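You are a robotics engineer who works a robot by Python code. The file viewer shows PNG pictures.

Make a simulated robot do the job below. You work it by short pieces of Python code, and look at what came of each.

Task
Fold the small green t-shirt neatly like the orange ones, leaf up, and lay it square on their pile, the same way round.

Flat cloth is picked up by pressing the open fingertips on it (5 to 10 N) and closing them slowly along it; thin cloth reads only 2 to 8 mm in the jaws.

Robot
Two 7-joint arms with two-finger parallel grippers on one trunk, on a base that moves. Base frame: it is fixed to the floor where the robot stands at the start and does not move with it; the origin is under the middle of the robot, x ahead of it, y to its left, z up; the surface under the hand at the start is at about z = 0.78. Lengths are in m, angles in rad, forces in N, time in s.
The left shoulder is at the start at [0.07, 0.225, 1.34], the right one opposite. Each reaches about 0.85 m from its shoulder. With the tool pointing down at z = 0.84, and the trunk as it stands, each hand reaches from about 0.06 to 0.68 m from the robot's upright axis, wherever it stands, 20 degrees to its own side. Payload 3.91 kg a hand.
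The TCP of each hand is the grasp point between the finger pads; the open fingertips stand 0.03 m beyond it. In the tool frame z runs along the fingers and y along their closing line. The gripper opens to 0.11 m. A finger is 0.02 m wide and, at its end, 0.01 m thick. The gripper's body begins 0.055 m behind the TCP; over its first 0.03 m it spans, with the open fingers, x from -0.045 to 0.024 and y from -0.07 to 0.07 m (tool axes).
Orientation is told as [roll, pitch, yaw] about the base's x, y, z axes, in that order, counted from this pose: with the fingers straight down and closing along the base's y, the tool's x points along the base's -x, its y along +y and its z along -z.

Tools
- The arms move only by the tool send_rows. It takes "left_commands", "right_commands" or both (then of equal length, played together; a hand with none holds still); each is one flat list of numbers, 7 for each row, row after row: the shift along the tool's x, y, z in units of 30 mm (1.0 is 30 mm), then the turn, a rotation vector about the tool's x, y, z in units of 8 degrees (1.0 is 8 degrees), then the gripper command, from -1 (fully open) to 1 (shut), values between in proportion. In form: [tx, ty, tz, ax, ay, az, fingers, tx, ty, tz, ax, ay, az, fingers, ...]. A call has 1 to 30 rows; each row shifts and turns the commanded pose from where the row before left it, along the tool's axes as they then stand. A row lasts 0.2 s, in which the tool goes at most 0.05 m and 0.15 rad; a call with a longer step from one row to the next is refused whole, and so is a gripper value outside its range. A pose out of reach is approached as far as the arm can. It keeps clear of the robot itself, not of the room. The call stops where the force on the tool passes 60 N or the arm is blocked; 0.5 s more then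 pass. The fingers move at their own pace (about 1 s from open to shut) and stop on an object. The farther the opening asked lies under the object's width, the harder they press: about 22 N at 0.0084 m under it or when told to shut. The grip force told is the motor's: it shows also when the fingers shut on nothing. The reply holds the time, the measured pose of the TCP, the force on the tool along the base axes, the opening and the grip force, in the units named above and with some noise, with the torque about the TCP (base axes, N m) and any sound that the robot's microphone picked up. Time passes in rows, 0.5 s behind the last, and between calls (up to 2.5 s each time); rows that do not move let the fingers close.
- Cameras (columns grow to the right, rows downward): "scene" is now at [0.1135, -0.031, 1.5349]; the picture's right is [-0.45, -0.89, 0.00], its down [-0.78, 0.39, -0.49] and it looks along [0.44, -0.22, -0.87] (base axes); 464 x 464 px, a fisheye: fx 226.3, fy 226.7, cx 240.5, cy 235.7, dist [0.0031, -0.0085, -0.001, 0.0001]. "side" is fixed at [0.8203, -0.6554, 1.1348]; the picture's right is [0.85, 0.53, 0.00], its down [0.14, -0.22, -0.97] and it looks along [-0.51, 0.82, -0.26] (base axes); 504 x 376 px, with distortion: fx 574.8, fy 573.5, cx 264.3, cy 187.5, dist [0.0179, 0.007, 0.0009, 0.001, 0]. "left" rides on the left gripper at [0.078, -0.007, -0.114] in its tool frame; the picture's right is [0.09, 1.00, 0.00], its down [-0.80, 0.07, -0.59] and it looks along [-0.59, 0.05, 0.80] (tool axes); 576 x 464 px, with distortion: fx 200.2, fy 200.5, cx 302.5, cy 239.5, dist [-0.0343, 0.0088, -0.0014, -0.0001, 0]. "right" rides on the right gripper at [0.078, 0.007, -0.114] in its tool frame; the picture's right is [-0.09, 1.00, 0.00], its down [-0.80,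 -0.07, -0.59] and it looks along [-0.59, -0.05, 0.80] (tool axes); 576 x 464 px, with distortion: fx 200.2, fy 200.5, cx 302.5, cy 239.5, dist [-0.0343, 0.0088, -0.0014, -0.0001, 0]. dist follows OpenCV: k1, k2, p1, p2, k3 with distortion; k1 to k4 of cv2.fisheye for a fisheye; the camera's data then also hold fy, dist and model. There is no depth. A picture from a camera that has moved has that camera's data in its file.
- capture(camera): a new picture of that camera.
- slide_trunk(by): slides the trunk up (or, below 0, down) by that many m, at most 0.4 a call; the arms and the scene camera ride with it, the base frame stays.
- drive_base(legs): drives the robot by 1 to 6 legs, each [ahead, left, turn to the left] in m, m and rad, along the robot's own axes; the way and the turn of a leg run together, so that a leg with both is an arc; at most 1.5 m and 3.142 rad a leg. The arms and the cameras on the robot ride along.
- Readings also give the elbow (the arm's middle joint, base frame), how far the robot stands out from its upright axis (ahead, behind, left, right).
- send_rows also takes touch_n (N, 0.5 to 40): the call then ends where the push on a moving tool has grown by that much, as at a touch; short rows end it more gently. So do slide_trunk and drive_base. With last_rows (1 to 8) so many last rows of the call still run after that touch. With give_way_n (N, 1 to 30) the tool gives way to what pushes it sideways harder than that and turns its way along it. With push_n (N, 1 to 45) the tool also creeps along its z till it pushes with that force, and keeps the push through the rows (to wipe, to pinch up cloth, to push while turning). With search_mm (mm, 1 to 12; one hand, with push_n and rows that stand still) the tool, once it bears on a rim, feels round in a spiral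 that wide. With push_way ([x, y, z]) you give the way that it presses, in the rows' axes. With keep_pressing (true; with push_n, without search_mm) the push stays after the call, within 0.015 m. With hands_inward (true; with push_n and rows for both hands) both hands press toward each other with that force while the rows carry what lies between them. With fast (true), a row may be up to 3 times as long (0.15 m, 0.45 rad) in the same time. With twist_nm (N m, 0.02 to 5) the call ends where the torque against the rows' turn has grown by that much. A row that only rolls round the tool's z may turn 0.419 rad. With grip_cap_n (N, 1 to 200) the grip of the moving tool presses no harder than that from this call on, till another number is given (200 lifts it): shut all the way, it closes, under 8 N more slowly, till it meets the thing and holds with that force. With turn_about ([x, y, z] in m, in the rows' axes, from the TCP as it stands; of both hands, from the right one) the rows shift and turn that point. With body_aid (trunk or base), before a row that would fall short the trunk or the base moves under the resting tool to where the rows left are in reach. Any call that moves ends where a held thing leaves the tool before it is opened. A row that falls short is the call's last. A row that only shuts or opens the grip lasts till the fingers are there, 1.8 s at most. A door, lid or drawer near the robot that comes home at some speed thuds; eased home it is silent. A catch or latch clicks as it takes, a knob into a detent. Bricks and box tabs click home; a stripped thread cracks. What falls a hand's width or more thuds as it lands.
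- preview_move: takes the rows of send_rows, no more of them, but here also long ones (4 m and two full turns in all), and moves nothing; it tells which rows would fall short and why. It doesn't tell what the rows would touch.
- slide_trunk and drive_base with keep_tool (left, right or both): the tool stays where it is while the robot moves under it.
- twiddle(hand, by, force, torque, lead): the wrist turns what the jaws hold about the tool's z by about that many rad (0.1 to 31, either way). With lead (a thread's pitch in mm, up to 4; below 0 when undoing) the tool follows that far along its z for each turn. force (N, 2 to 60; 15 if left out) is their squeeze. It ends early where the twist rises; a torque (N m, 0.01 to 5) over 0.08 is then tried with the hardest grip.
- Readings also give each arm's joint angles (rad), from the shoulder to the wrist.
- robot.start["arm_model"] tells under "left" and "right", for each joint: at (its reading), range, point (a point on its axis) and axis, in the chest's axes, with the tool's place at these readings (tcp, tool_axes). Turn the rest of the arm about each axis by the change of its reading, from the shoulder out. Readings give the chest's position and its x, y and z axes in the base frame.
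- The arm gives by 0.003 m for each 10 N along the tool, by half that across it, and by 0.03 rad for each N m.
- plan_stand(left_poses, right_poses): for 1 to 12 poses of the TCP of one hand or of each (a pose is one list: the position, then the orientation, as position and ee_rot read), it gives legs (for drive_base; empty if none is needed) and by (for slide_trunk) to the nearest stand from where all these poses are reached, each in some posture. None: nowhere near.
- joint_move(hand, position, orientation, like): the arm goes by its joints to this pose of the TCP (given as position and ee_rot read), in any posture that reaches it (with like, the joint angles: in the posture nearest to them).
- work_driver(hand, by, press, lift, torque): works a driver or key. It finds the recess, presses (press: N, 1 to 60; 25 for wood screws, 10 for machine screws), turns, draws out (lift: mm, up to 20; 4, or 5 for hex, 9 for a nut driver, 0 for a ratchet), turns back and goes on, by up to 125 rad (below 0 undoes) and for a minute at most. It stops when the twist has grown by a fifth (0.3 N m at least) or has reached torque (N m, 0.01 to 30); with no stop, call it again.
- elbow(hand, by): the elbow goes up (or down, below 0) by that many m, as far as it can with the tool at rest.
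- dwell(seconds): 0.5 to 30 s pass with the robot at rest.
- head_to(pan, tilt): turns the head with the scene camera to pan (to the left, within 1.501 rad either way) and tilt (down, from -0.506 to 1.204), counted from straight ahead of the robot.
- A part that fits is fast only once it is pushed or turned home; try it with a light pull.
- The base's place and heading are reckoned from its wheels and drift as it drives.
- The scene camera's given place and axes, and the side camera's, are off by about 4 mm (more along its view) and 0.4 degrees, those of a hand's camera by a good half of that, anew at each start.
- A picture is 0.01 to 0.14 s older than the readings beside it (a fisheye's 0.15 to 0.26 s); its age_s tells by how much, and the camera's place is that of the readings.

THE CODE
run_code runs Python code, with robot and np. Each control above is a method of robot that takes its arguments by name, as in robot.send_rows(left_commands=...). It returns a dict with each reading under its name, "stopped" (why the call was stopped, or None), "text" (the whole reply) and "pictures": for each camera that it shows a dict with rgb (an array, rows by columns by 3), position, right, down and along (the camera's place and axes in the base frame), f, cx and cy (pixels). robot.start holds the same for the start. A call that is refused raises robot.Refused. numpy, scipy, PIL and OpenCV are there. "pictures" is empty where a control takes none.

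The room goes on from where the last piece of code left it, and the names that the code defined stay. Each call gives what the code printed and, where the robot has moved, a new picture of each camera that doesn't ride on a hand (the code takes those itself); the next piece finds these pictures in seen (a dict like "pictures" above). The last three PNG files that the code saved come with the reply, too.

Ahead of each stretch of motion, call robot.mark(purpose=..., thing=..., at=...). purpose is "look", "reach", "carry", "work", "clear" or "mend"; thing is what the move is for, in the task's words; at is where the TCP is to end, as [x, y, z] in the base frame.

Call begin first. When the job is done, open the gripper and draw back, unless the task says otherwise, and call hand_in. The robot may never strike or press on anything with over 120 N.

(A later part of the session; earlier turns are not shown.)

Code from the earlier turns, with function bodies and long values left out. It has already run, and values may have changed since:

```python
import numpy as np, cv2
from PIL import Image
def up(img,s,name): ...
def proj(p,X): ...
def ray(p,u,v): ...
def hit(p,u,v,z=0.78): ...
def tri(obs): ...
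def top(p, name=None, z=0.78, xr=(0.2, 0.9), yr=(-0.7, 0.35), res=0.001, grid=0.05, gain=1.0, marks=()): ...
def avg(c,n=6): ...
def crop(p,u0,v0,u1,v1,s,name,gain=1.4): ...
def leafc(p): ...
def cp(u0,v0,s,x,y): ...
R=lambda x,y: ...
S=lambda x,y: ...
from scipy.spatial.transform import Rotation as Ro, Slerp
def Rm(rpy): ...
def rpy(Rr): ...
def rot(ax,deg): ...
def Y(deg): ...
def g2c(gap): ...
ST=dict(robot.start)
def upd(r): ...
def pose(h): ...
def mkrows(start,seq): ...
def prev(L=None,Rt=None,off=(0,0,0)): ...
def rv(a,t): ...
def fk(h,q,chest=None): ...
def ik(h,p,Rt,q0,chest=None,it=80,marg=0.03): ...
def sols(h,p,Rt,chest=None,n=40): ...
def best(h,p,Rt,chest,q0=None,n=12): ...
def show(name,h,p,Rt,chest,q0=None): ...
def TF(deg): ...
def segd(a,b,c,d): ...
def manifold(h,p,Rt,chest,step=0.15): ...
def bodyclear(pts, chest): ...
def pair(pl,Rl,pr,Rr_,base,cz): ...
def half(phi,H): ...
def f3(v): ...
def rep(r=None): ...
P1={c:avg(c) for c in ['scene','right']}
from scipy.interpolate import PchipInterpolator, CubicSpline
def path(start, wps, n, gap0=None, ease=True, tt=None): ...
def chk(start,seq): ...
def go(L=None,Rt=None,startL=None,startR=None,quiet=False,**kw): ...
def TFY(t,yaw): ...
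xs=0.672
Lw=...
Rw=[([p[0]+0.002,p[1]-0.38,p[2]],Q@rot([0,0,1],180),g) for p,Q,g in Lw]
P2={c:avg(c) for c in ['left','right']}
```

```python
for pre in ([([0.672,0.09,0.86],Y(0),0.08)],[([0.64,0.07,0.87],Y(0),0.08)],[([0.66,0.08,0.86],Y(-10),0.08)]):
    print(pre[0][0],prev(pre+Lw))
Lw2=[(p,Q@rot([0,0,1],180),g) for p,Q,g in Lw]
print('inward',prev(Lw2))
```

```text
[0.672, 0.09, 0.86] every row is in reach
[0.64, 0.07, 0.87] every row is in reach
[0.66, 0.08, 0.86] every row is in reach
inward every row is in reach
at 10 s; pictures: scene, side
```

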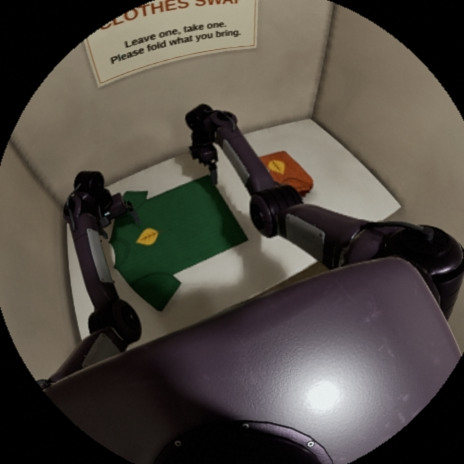

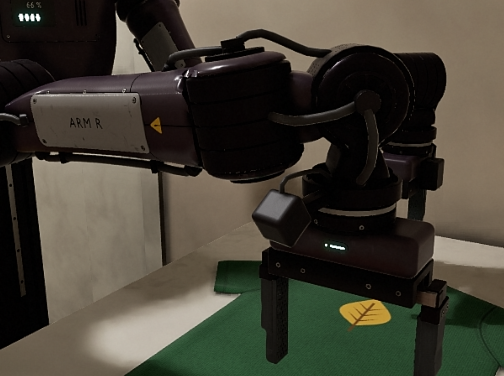

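```python
pL=np.array([0.672,0.092,0.826]); pR=np.array([0.675,-0.296,0.826])
n=18
L=path(pose('left'),[([0.645,0.072,0.868],Y(-4),0.09),(pL,Y(-90),0.04)],n,gap0=0.11,tt=[0,0.2,1])
Rt=path(pose('right'),[(pR,Y(90),0.04)],n,gap0=0.11)
print(chk(pose('left'),L),prev(L,Rt))
robot.mark(purpose='reach',thing='green t-shirt',at=[0.672,0.092,0.812])
if 'every row' in prev(L,Rt):
    go(L,Rt)
    P3={c:avg(c,3) for c in ['left','right']}
    crop(P3['left'],0,0,576,464,1.8,'a.png');crop(P3['right'],0,0,576,464,1.8,'b.png')
```

```text
(np.float64(0.020161998002999688), np.float64(0.11726430911836919)) every row is in reach
>> left joints allow a turn about the tool's z of: [2.269, -5.236] | right joints allow a turn about the tool's z of: [5.236, -2.269]
left [0.673  0.0922 0.8247] [ -0.2  -0.2 -89.8] F [ 0.8 -1.1  0.1] gap 0.0406 0.1 q [ 1.09  0.07 -0.2   0.29 -0.82 -1.29 -0.74] elb [0.346, 0.14, 1.11]
right [ 0.6741 -0.2963  0.8252] [ 0.3  0.1 89.9] F [-0.4  0.5 -1.7] gap 0.0412 0.2 q [ 0.94  0.02 -0.05  0.54 -0.51 -1.47 -1.05] elb [0.325, -0.332, 1.07]
t 14.6 base [-0.0015, -0.1017, -0.003] chest [0.0044, -0.1008, 1.2316] out [0.73, 0.26, 0.3, 0.3]
at 15 s; pictures: scene, side, a.png, b.png
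```

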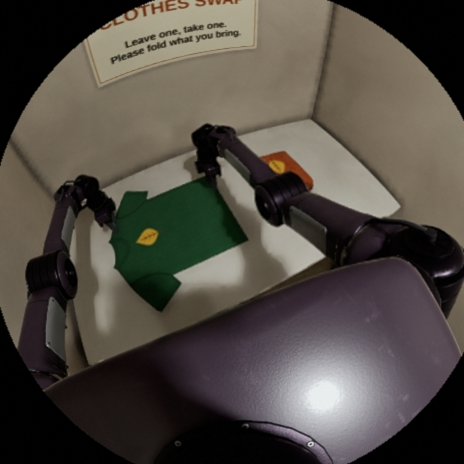

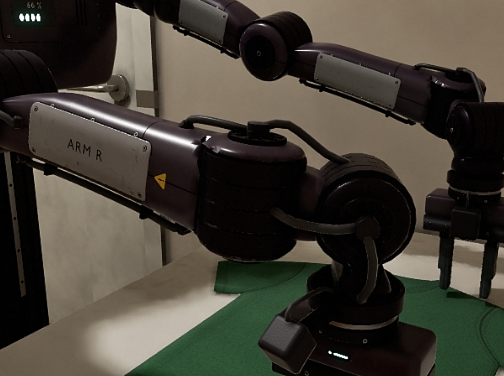

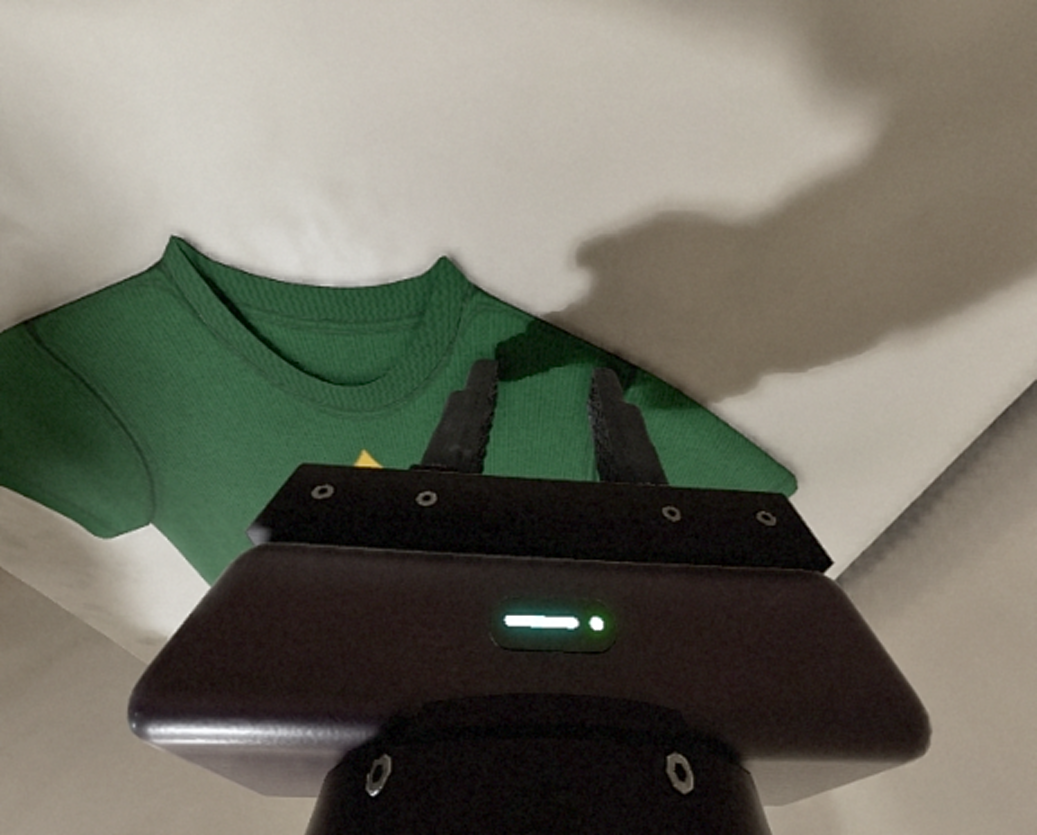

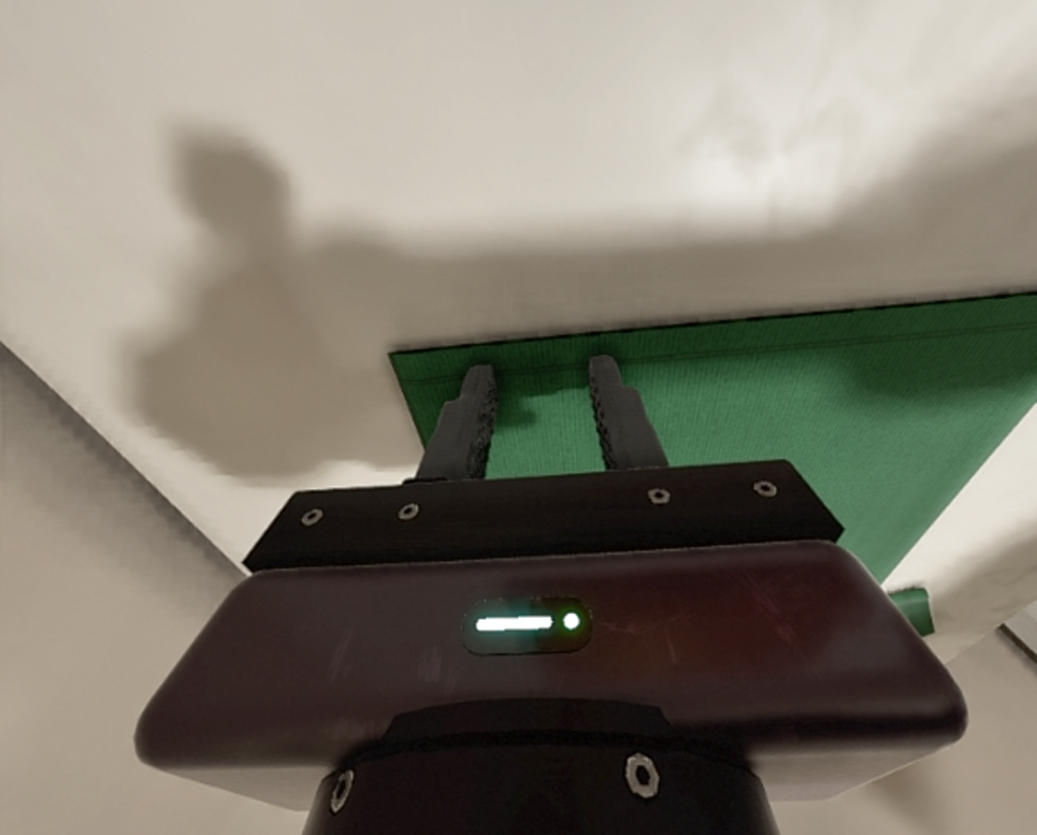

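```python
def down(h,d,n,gap,Rt=None):
    p,Q=pose(h); Q=Q if Rt is None else Rt
    return [(p+[0,0,-d*(i+1)/n],Q,gap) for i in range(n)]
def still(gaps): 
    out=[]
    for g in gaps: out+=[0,0,0,0,0,0,g2c(g)]
    return out
def rows(**kw):
    r=robot.send_rows(**kw); upd(r)
    known=('time_s','left_','right_','trunk travel','robot x','stands out','chest','head pan','left joints allow','right joints allow')
    ex=[l for l in r['text'].split('\n') if not l.startswith(known)]
    if ex: print('>>',' | '.join(ex))
    rep(r); return r
go(down('left',0.02,7,0.04,Y(-90)),down('right',0.02,7,0.04,Y(90)),touch_n=5)
```

```text
>> left joints allow a turn about the tool's z of: [2.094, -5.236] | right joints allow a turn about the tool's z of: [5.236, -2.094] | stopped in row 7 (right hand): the force on the tool changed by as much as was asked; the commanded pose now lies on the row's line, as far along as the tool got
STOPPED stopped in row 7 (right hand): the force on the tool changed by as much as was asked; the commanded pose now lies on the row's line, as far along as the tool got
left [0.6734 0.0924 0.8128] [ -0.1   0.2 -90.4] F [ 1.  -0.6  2.4] gap 0.0305 0.3 q [ 1.06  0.05 -0.18  0.3  -0.7  -1.29 -0.85] elb [0.342, 0.136, 1.102]
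right [ 0.6753 -0.2967  0.8131] [-0.4 -0.2 90.4] F [-0.6  0.2 -0.1] gap 0.04 0.0 q [ 0.96  0.03 -0.07  0.48 -0.48 -1.4  -1.08] elb [0.327, -0.333, 1.073]
t 16.5 base [-0.0015, -0.1017, -0.003] chest [0.0036, -0.1009, 1.2321] out [0.73, 0.26, 0.3, 0.3]
at 17 s; pictures: scene, side
```

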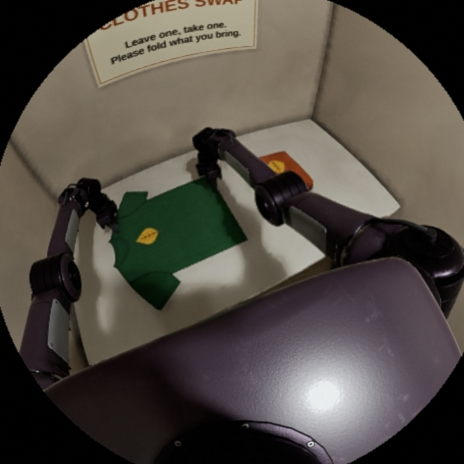

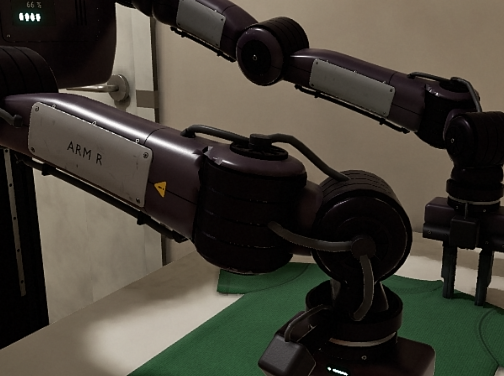

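```python
def hands(s=3,box=(170,110,430,290),gain=1.5):
    Pc={c:avg(c,3) for c in ['left','right']}
    a=crop(Pc['left'],*box,s,None,gain); b=crop(Pc['right'],*box,s,None,gain)
    Image.fromarray(np.vstack([a,b])).save('a.png'); return Pc
P4=hands()
r=robot.capture(camera='side'); print({k:v for k,v in r.items() if k!='pictures'})
```

```text
{'stopped': None, 'text': 'taken', 'taken': ''}
at 17 s; pictures: a.png
```

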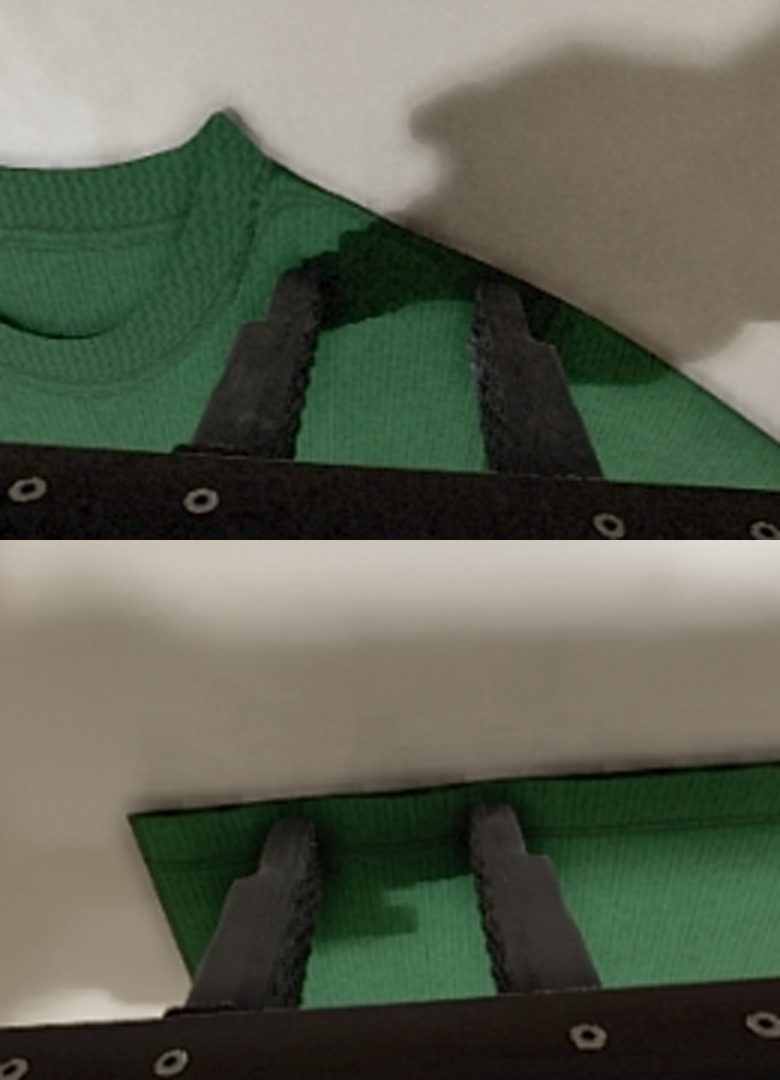

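```python
robot.mark(purpose='work',thing='green t-shirt',at=[0.672,0.092,0.811])
gs=[0.04]*4+[0.035,0.030,0.025,0.020,0.015,0.010,0.005,0,0,0]
rows(left_commands=still(gs),right_commands=still(gs),push_n=7)
P4=hands()
```

```text
left [0.6725 0.092  0.8124] [  0.3   0.2 -90.5] F [ 1.9 -1.2  8. ] gap 0.0048 3.8 q [ 1.06  0.05 -0.18  0.3  -0.7  -1.29 -0.85] elb [0.3409, 0.136, 1.101]
right [ 0.6746 -0.2959  0.8126] [-0.6  0.  90.1] F [-0.3 -0.2  6.5] gap 0.0067 4.2 q [ 0.96  0.03 -0.08  0.48 -0.48 -1.4  -1.08] elb [0.327, -0.333, 1.074]
t 25.0 base [-0.0016, -0.1017, -0.003] chest [0.0021, -0.1008, 1.2322] out [0.73, 0.26, 0.3, 0.3]
at 25 s; pictures: scene, side, a.png
```

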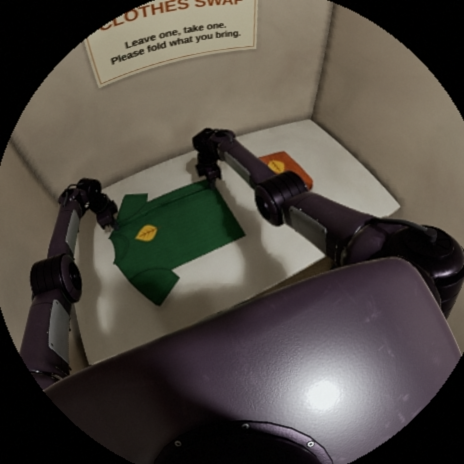

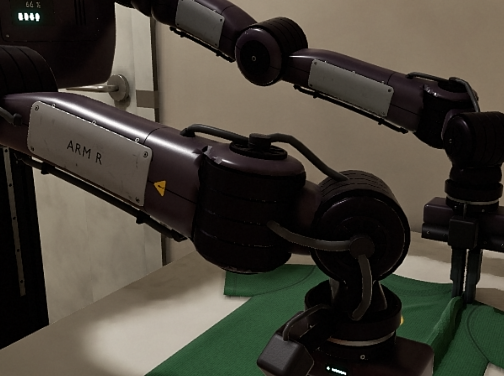

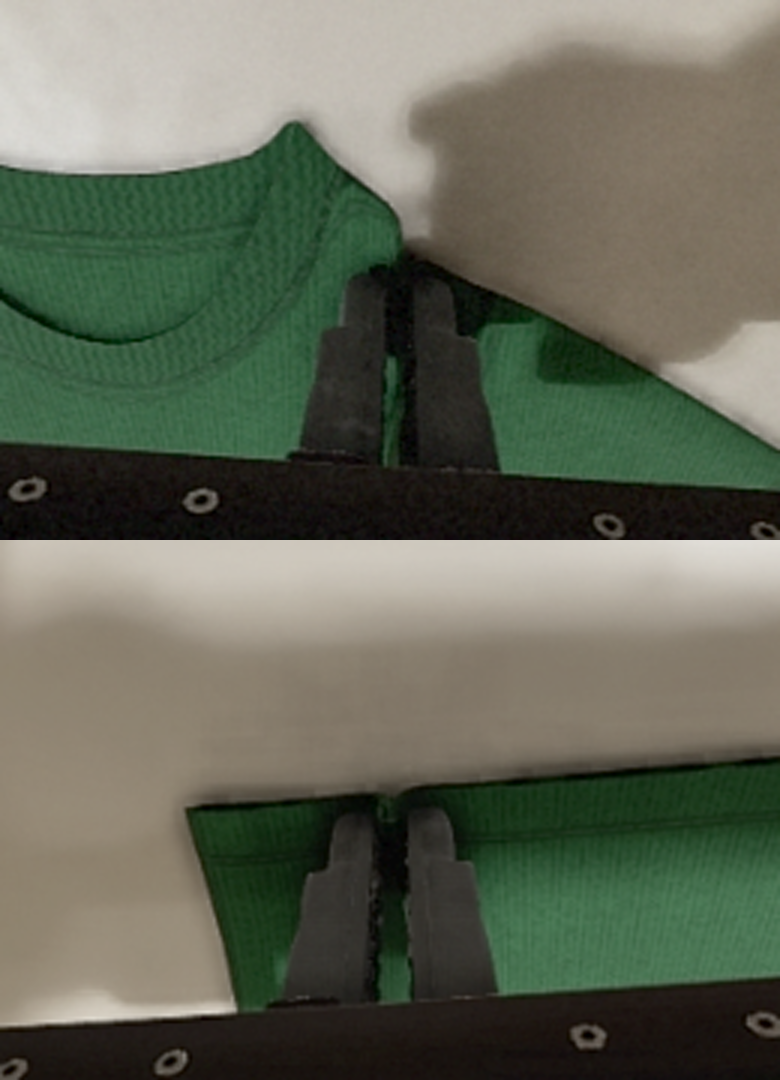

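```python
robot.mark(purpose='work',thing='green t-shirt',at=[0.76,0.06,1.175])
sl=pose('left'); sr=pose('right')
L=[(sl[0],sl[1],0)]*2+path(sl,[([0.674,0.091,0.85],TFY(3,-90),0),([0.68,0.085,0.93],TFY(15,-90),0)],10)
Rt=[(sr[0],sr[1],0)]*2+path(sr,[([0.676,-0.297,0.85],TFY(3,90),0),([0.682,-0.303,0.93],TFY(15,90),0)],10)
go(L,Rt)
def allpics(names=('left','right'),s=1.5,gain=1.5,f='a.png'):
    Pc={c:avg(c,3) for c in names}
    Image.fromarray(np.hstack([crop(Pc[c],0,0,576,464,s,None,gain) for c in names])).save(f); return Pc
P5=allpics()
```

```text
>> left joints allow a turn about the tool's z of: [3.142, -5.934] | right joints allow a turn about the tool's z of: [5.934, -3.142]
left [0.6787 0.0851 0.9259] [ 14.8  -0.1 -89.5] F [ 2.1  0.6 -1.1] gap 0.0045 3.3 q [ 0.88  0.06  0.01  0.93 -1.18 -1.52 -0.42] elb [0.314, 0.141, 1.055]
right [ 0.6821 -0.3035  0.9248] [-14.6  -0.2  90. ] F [ 0.2  1.1 -2.5] gap 0.0042 22.0 q [ 0.78  0.01  0.07  1.08 -0.7  -1.61 -0.93] elb [0.294, -0.33, 1.03]
t 28.9 base [-0.0015, -0.1017, -0.003] chest [0.0042, -0.1009, 1.2322] out [0.72, 0.26, 0.3, 0.31]
at 29 s; pictures: scene, side, a.png
```

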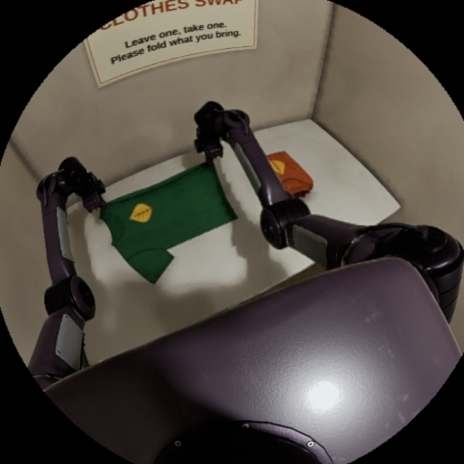

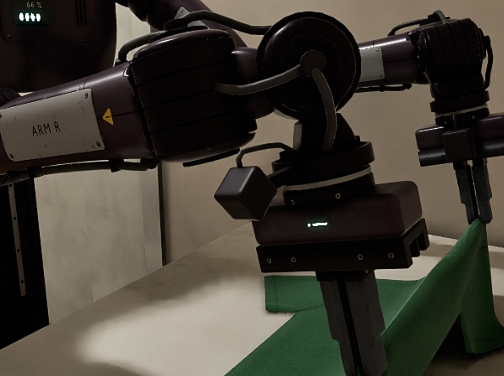

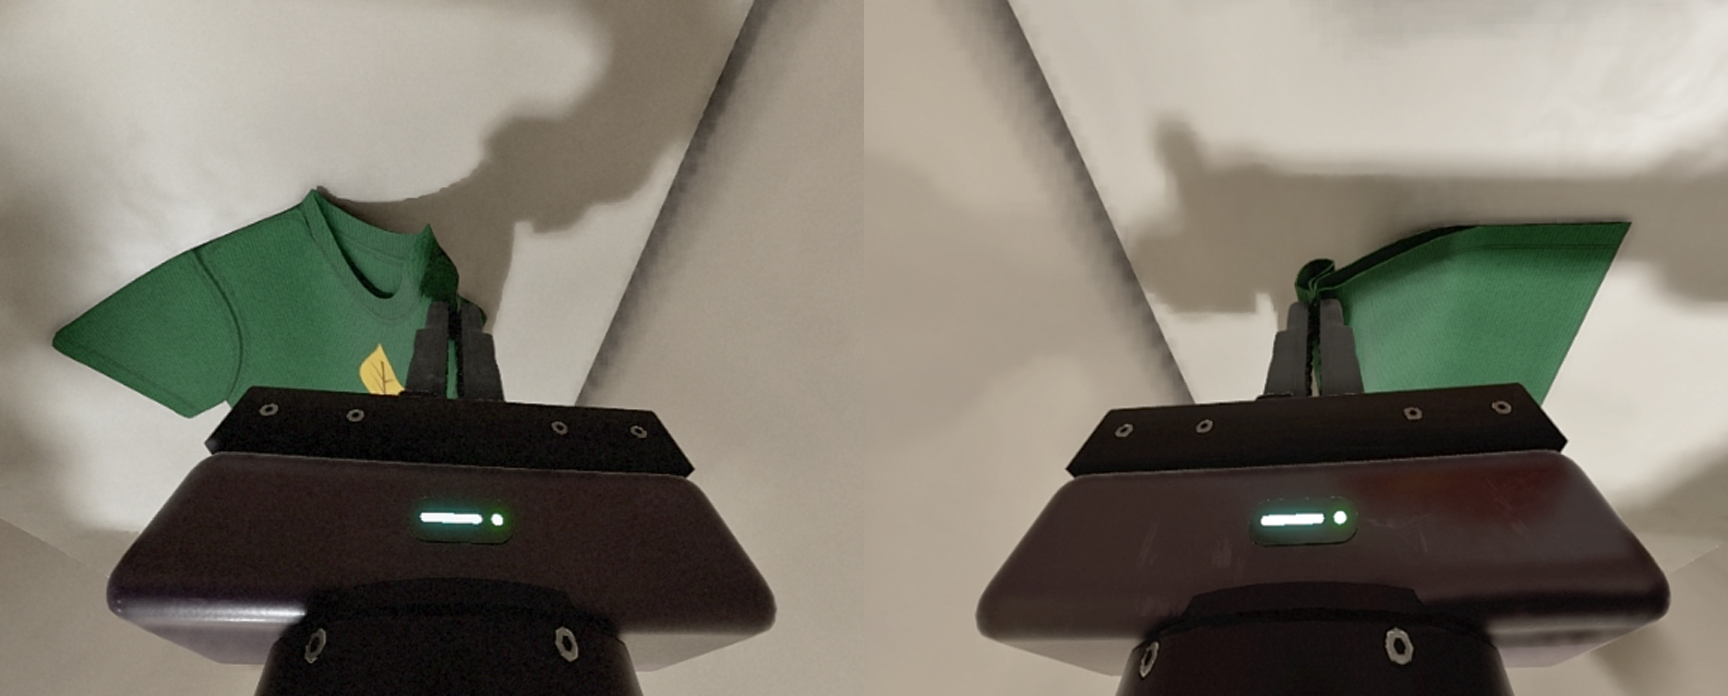

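```python
sl=pose('left'); sr=pose('right')
D=np.array([0.0025,-0.388,0])
wl=[([0.715,0.072,1.06],35),([0.765,0.06,1.175],45)]
L=path(sl,[(p,TFY(t,-90),0) for p,t in wl],16)
Rt=path(sr,[(np.array(p)+D,TFY(t,90),0) for p,t in wl],16)
print(prev(L,Rt))
go(L,Rt)
P5=allpics()
crop(avg('scene',3),20,60,340,330,3.5,'b.png',1.6)
```

```text
every row is in reach
>> left joints allow a turn about the tool's z of: [4.014, -4.887] | right joints allow a turn about the tool's z of: [4.887, -4.014]
left [0.7649 0.0595 1.1759] [ 45.3   0.2 -90.2] F [ 1.6  0.8 -0.4] gap 0.0045 3.2 q [ 1.2   0.12 -0.22  1.06 -0.99 -1.34 -0.45] elb [0.355, 0.157, 1.141]
right [ 0.7674 -0.3272  1.1752] [-45.2   0.2  90. ] F [-0.3  1.4 -3.5] gap 0.0039 22.0 q [ 1.09  0.1   0.01  1.16 -0.67 -1.43 -0.94] elb [0.344, -0.355, 1.111]
t 33.0 base [-0.0016, -0.1017, -0.003] chest [0.0046, -0.101, 1.2322] out [0.8, 0.26, 0.32, 0.33]
at 34 s; pictures: scene, side, a.png, b.png
```

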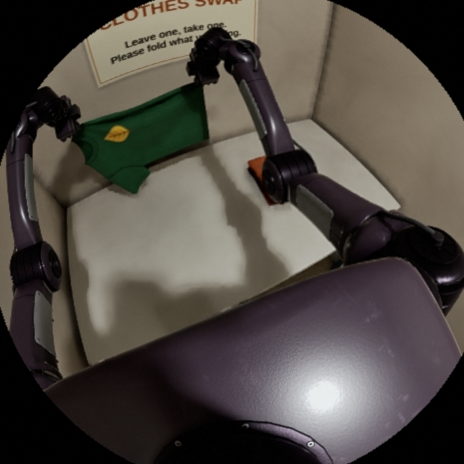

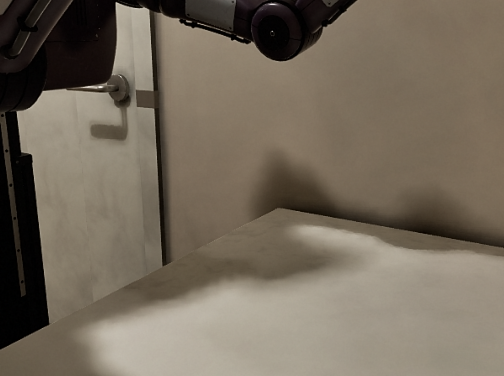

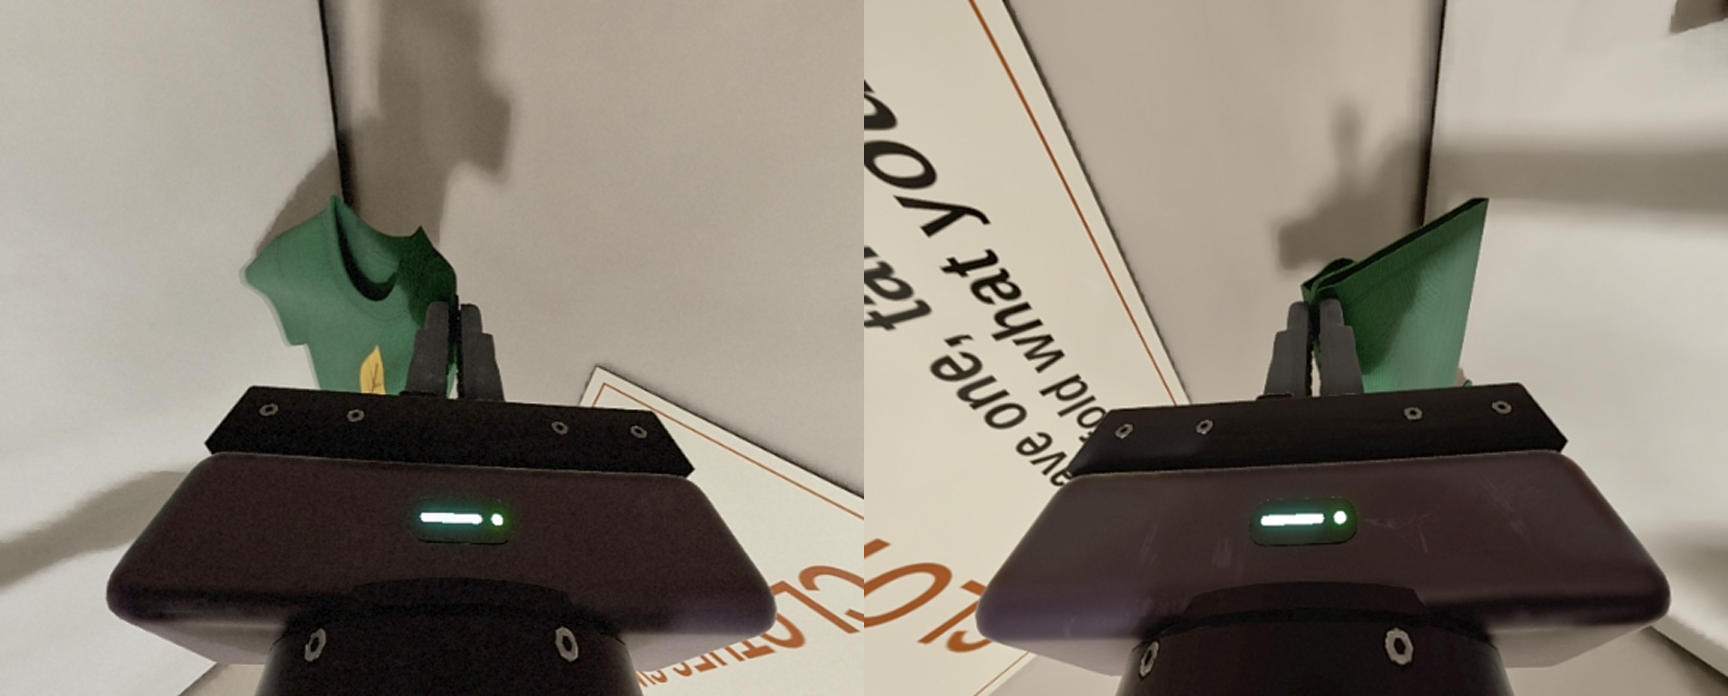

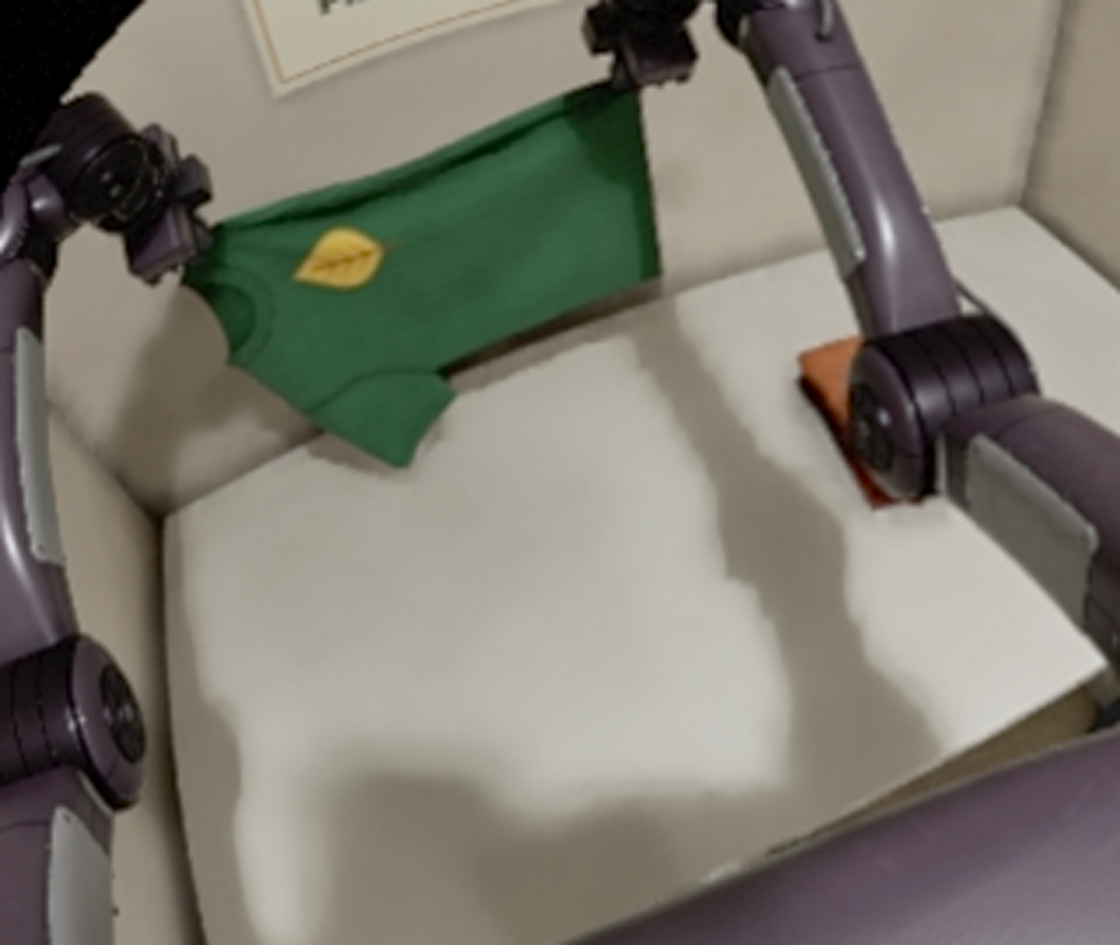

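```python
P5['scene']=avg('scene',5); P5['left']=avg('left',5)
crop(P5['left'],140,110,330,280,5,'a.png',1.6)
crop(P5['scene'],60,110,180,210,8,'b.png',1.6)
Sx=lambda x,y: cp(20,60,3.5,x,y); Lx=lambda x,y: cp(0,0,1.5,x,y)
for n,a,b in [('tip',(402,467),(244,272)),('low tip',(455,397),(288,344)),('armpit',(445,375),(308,345)),('collar',(230,360),(335,196))]:
    print(n,tri([(P5['scene'],*Sx(*a)),(P5['left'],*Lx(*b))]))
```

```text
tip (array([ 0.75687477, -0.00991205,  0.83097665]), [array([ 0.1, -0.1]), array([-0.2, -0.2])])
low tip (array([ 0.76906247, -0.0921331 ,  0.88281258]), [array([ 0.1, -0.2]), array([-0.3, -0.2])])
armpit (array([ 0.78673314, -0.09047692,  0.90203144]), [array([ 0.1, -0.3]), array([-0.6, -0.4])])
collar (array([0.78998319, 0.09946869, 1.02701147]), [array([ 0., -0.]), array([-0.1, -0.1])])
at 34 s; pictures: a.png, b.png
```

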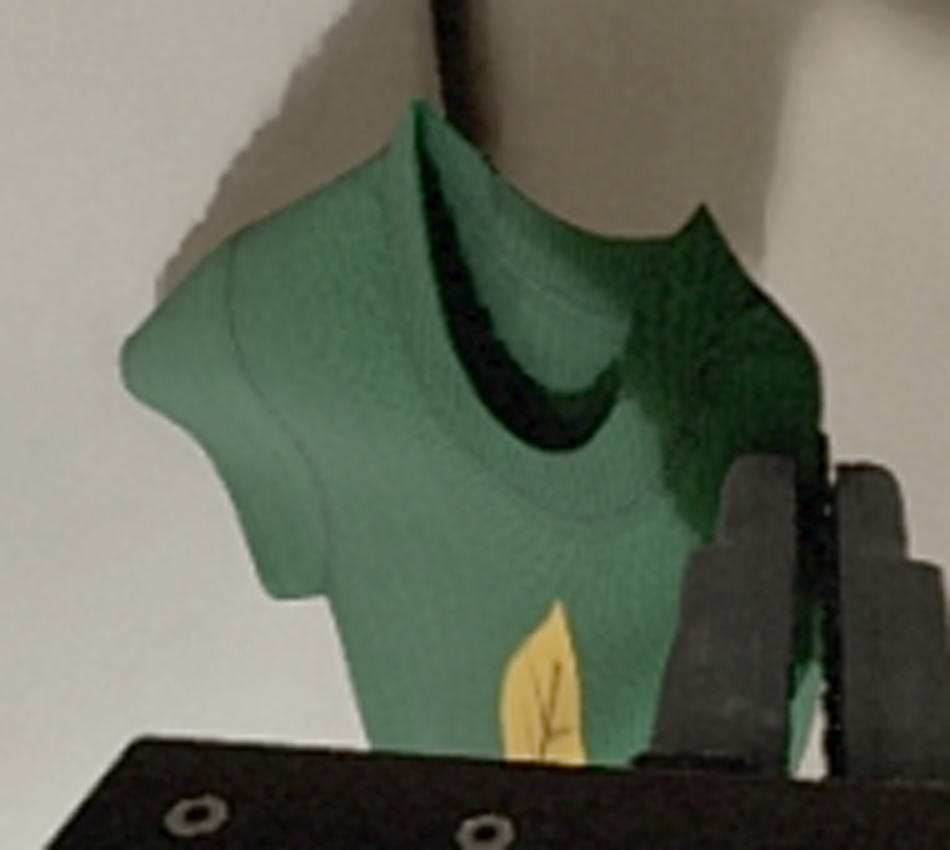

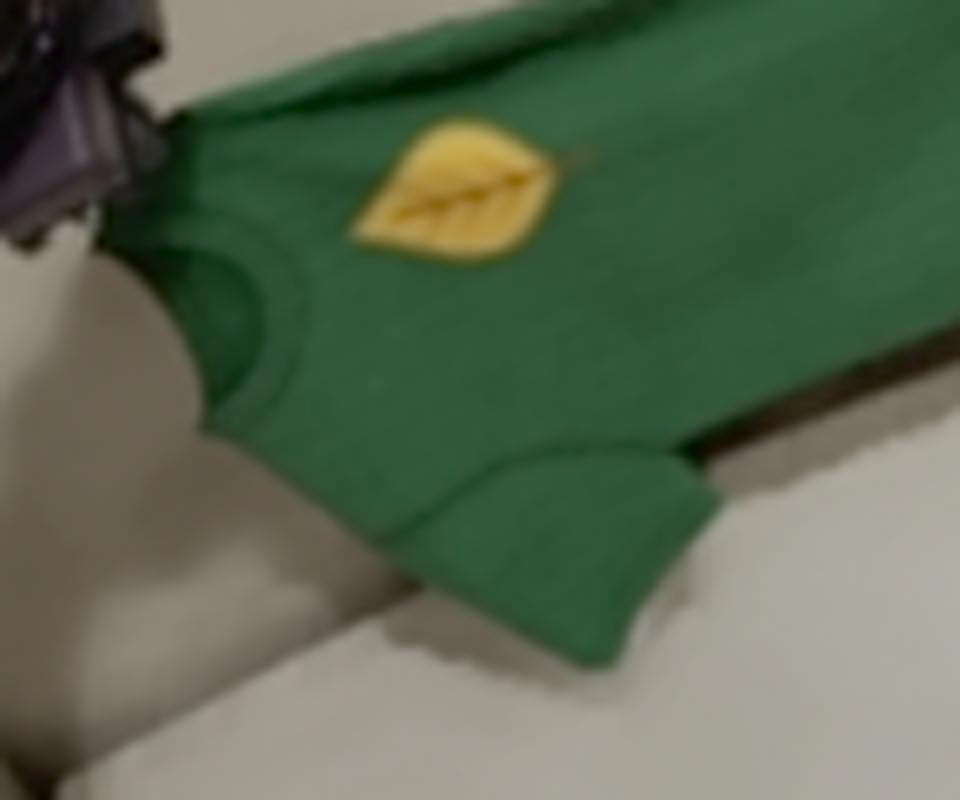

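```python
robot.mark(purpose='work',thing='green t-shirt',at=[0.345,0.06,0.815])
sl=pose('left'); sr=pose('right')
D=np.array([0.0,-0.388,0])
wl=[([0.745,0.06,1.145],45),([0.67,0.06,1.105],45),([0.56,0.06,1.015],43),([0.49,0.06,0.95],41)]
L=path(sl,[(p,TFY(t,-90),0) for p,t in wl],22)
Rt=path(sr,[(np.array(p)+D,TFY(t,90),0) for p,t in wl],22)
print(chk(sl,L),prev(L,Rt))
go(L,Rt)
P6=allpics()
crop(avg('scene',3),20,60,340,330,3.5,'b.png',1.6)
```

```text
(np.float64(0.01946942743727309), np.float64(0.0064271735820762505)) every row is in reach
>> left joints allow a turn about the tool's z of: [3.142, -5.411] | right joints allow a turn about the tool's z of: [4.538, -3.491]
left [0.4887 0.059  0.9507] [ 40.7   0.  -89.8] F [2.3 2.  0.8] gap 0.0045 3.2 q [ 0.08  0.27 -0.13  2.18 -1.11 -1.42 -0.19] elb [0.112, 0.203, 0.943]
right [ 0.4891 -0.328   0.9507] [-41.2  -0.2  90. ] F [-0.3  0.6 -2.3] gap 0.0039 22.3 q [-0.07  0.05  0.19  2.22 -0.92 -1.36 -0.76] elb [0.068, -0.344, 0.93]
t 38.6 base [-0.0015, -0.1017, -0.003] chest [0.0019, -0.1008, 1.2322] out [0.52, 0.26, 0.37, 0.34]
at 39 s; pictures: scene, side, a.png, b.png
```

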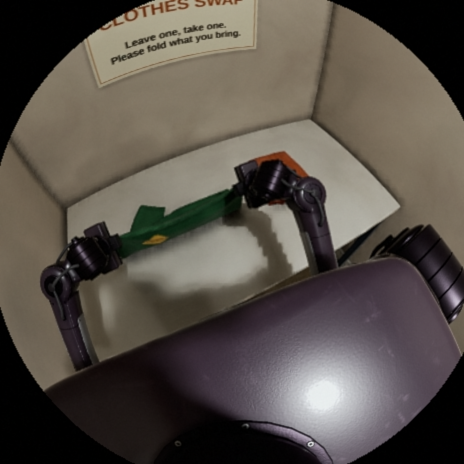

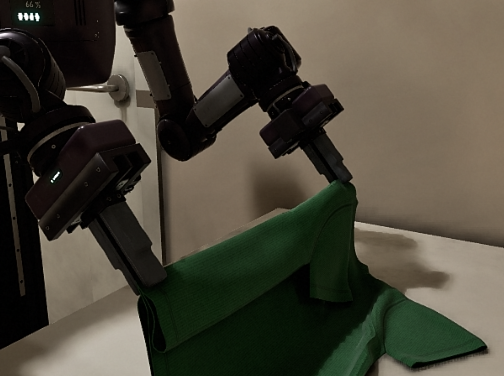

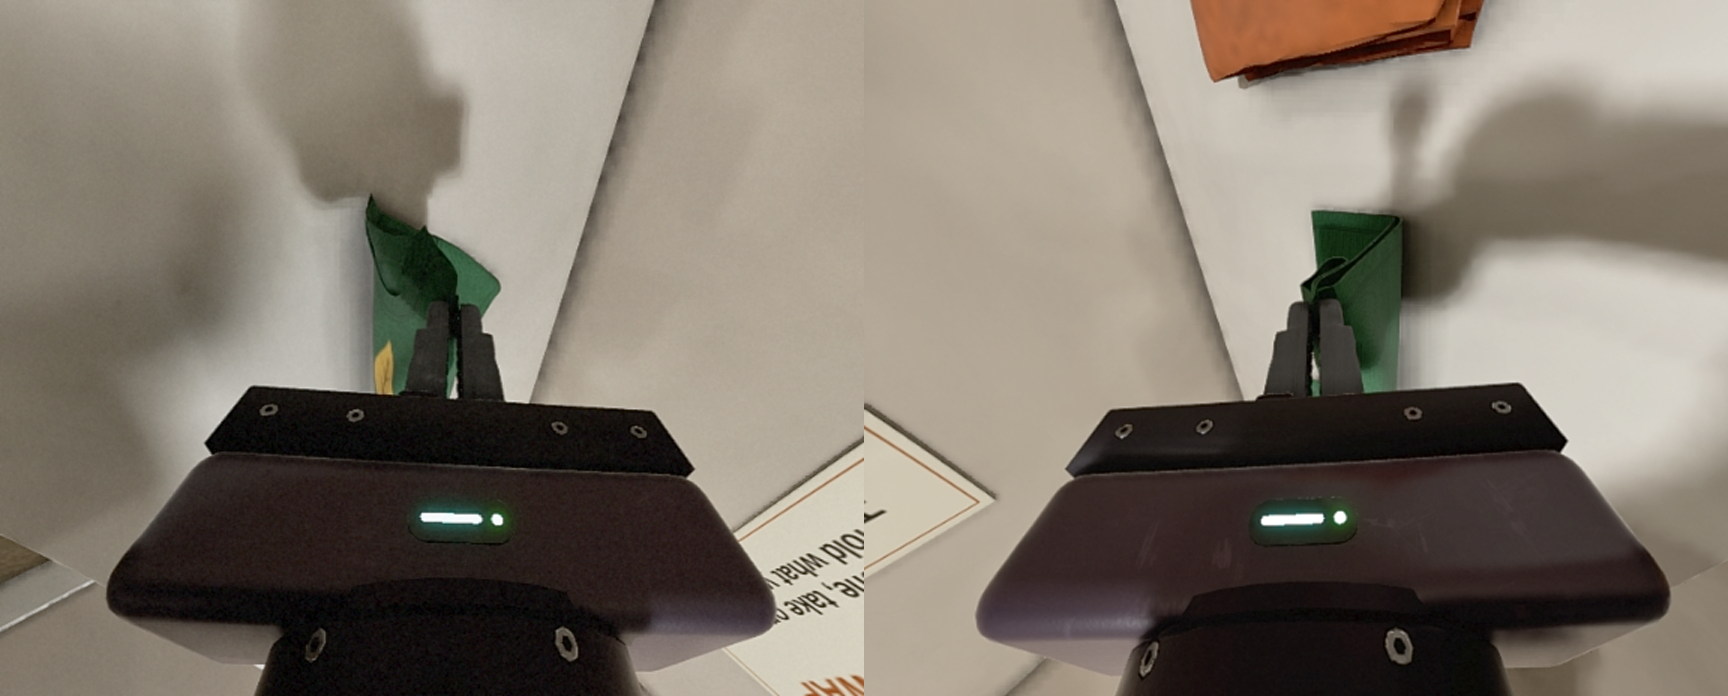

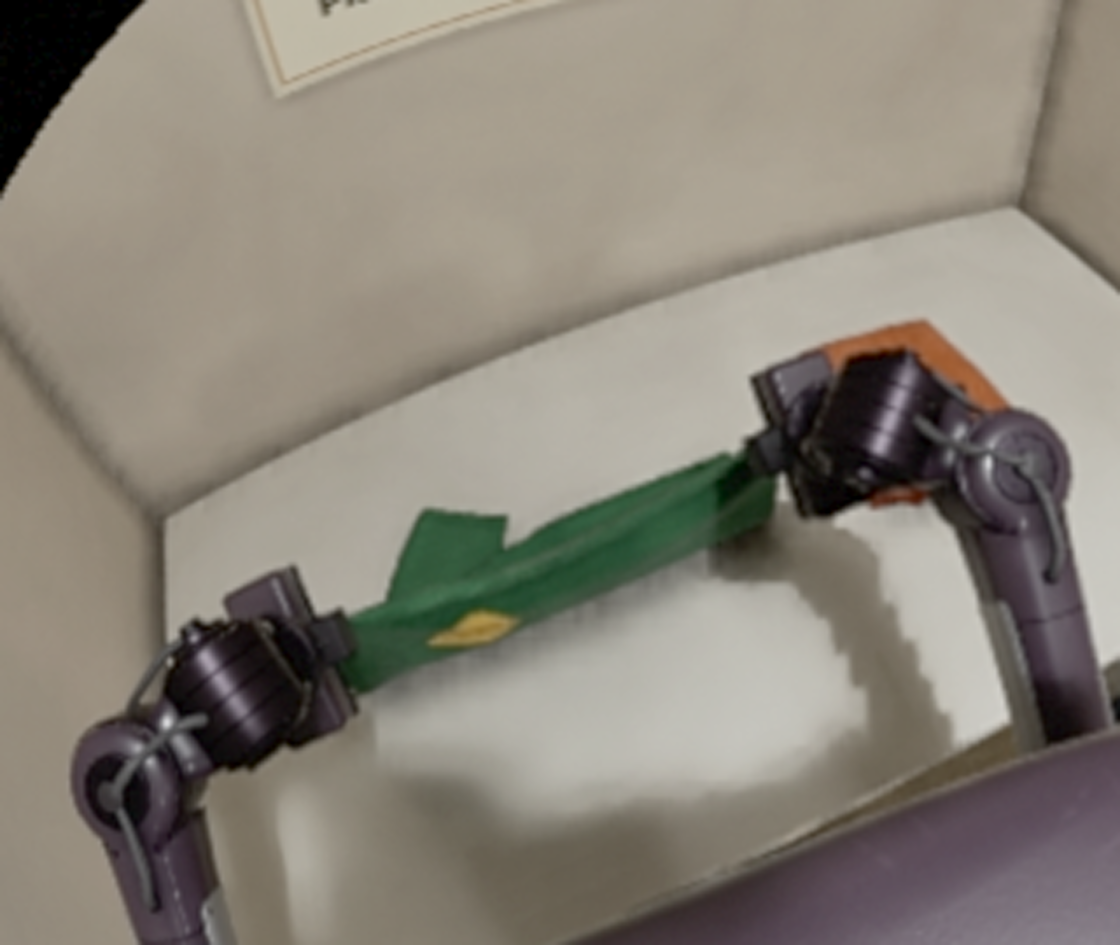

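```python
P6['side']=avg('side',8)
crop(P6['side'],230,160,504,376,4.5,'a.png',2.0)
crop(P6['left'],220,110,360,280,6,'b.png',2.0)
crop(P6['right'],260,110,400,280,6,'c.png',2.0)
for uv in [(310,298),(352,301),(345,181),(486,348)]:
    d=ray(P6['side'],*uv); o=P6['side']['position']
    print(uv,[np.round(o+d*(x-o[0])/d[0],3) for x in (0.51,0.53)],hit(P6['side'],*uv,0.783))
```

```text
(310, 298) [array([ 0.51 , -0.042,  0.801]), array([ 0.53 , -0.081,  0.822])] [ 0.49364992 -0.00955716  0.783     ]
(352, 301) [array([0.51 , 0.1  , 0.737]), array([0.53 , 0.051, 0.762])] [0.54603604 0.01242402 0.783     ]
(345, 181) [array([0.51 , 0.057, 0.936]), array([0.53 , 0.011, 0.949])] [0.2700142  0.60765557 0.783     ]
(486, 348) [array([ 0.51 ,  1.408, -0.002]), array([0.53 , 1.275, 0.071])] [ 0.72427113 -0.01671509  0.783     ]
at 39 s; pictures: a.png, b.png, c.png
```

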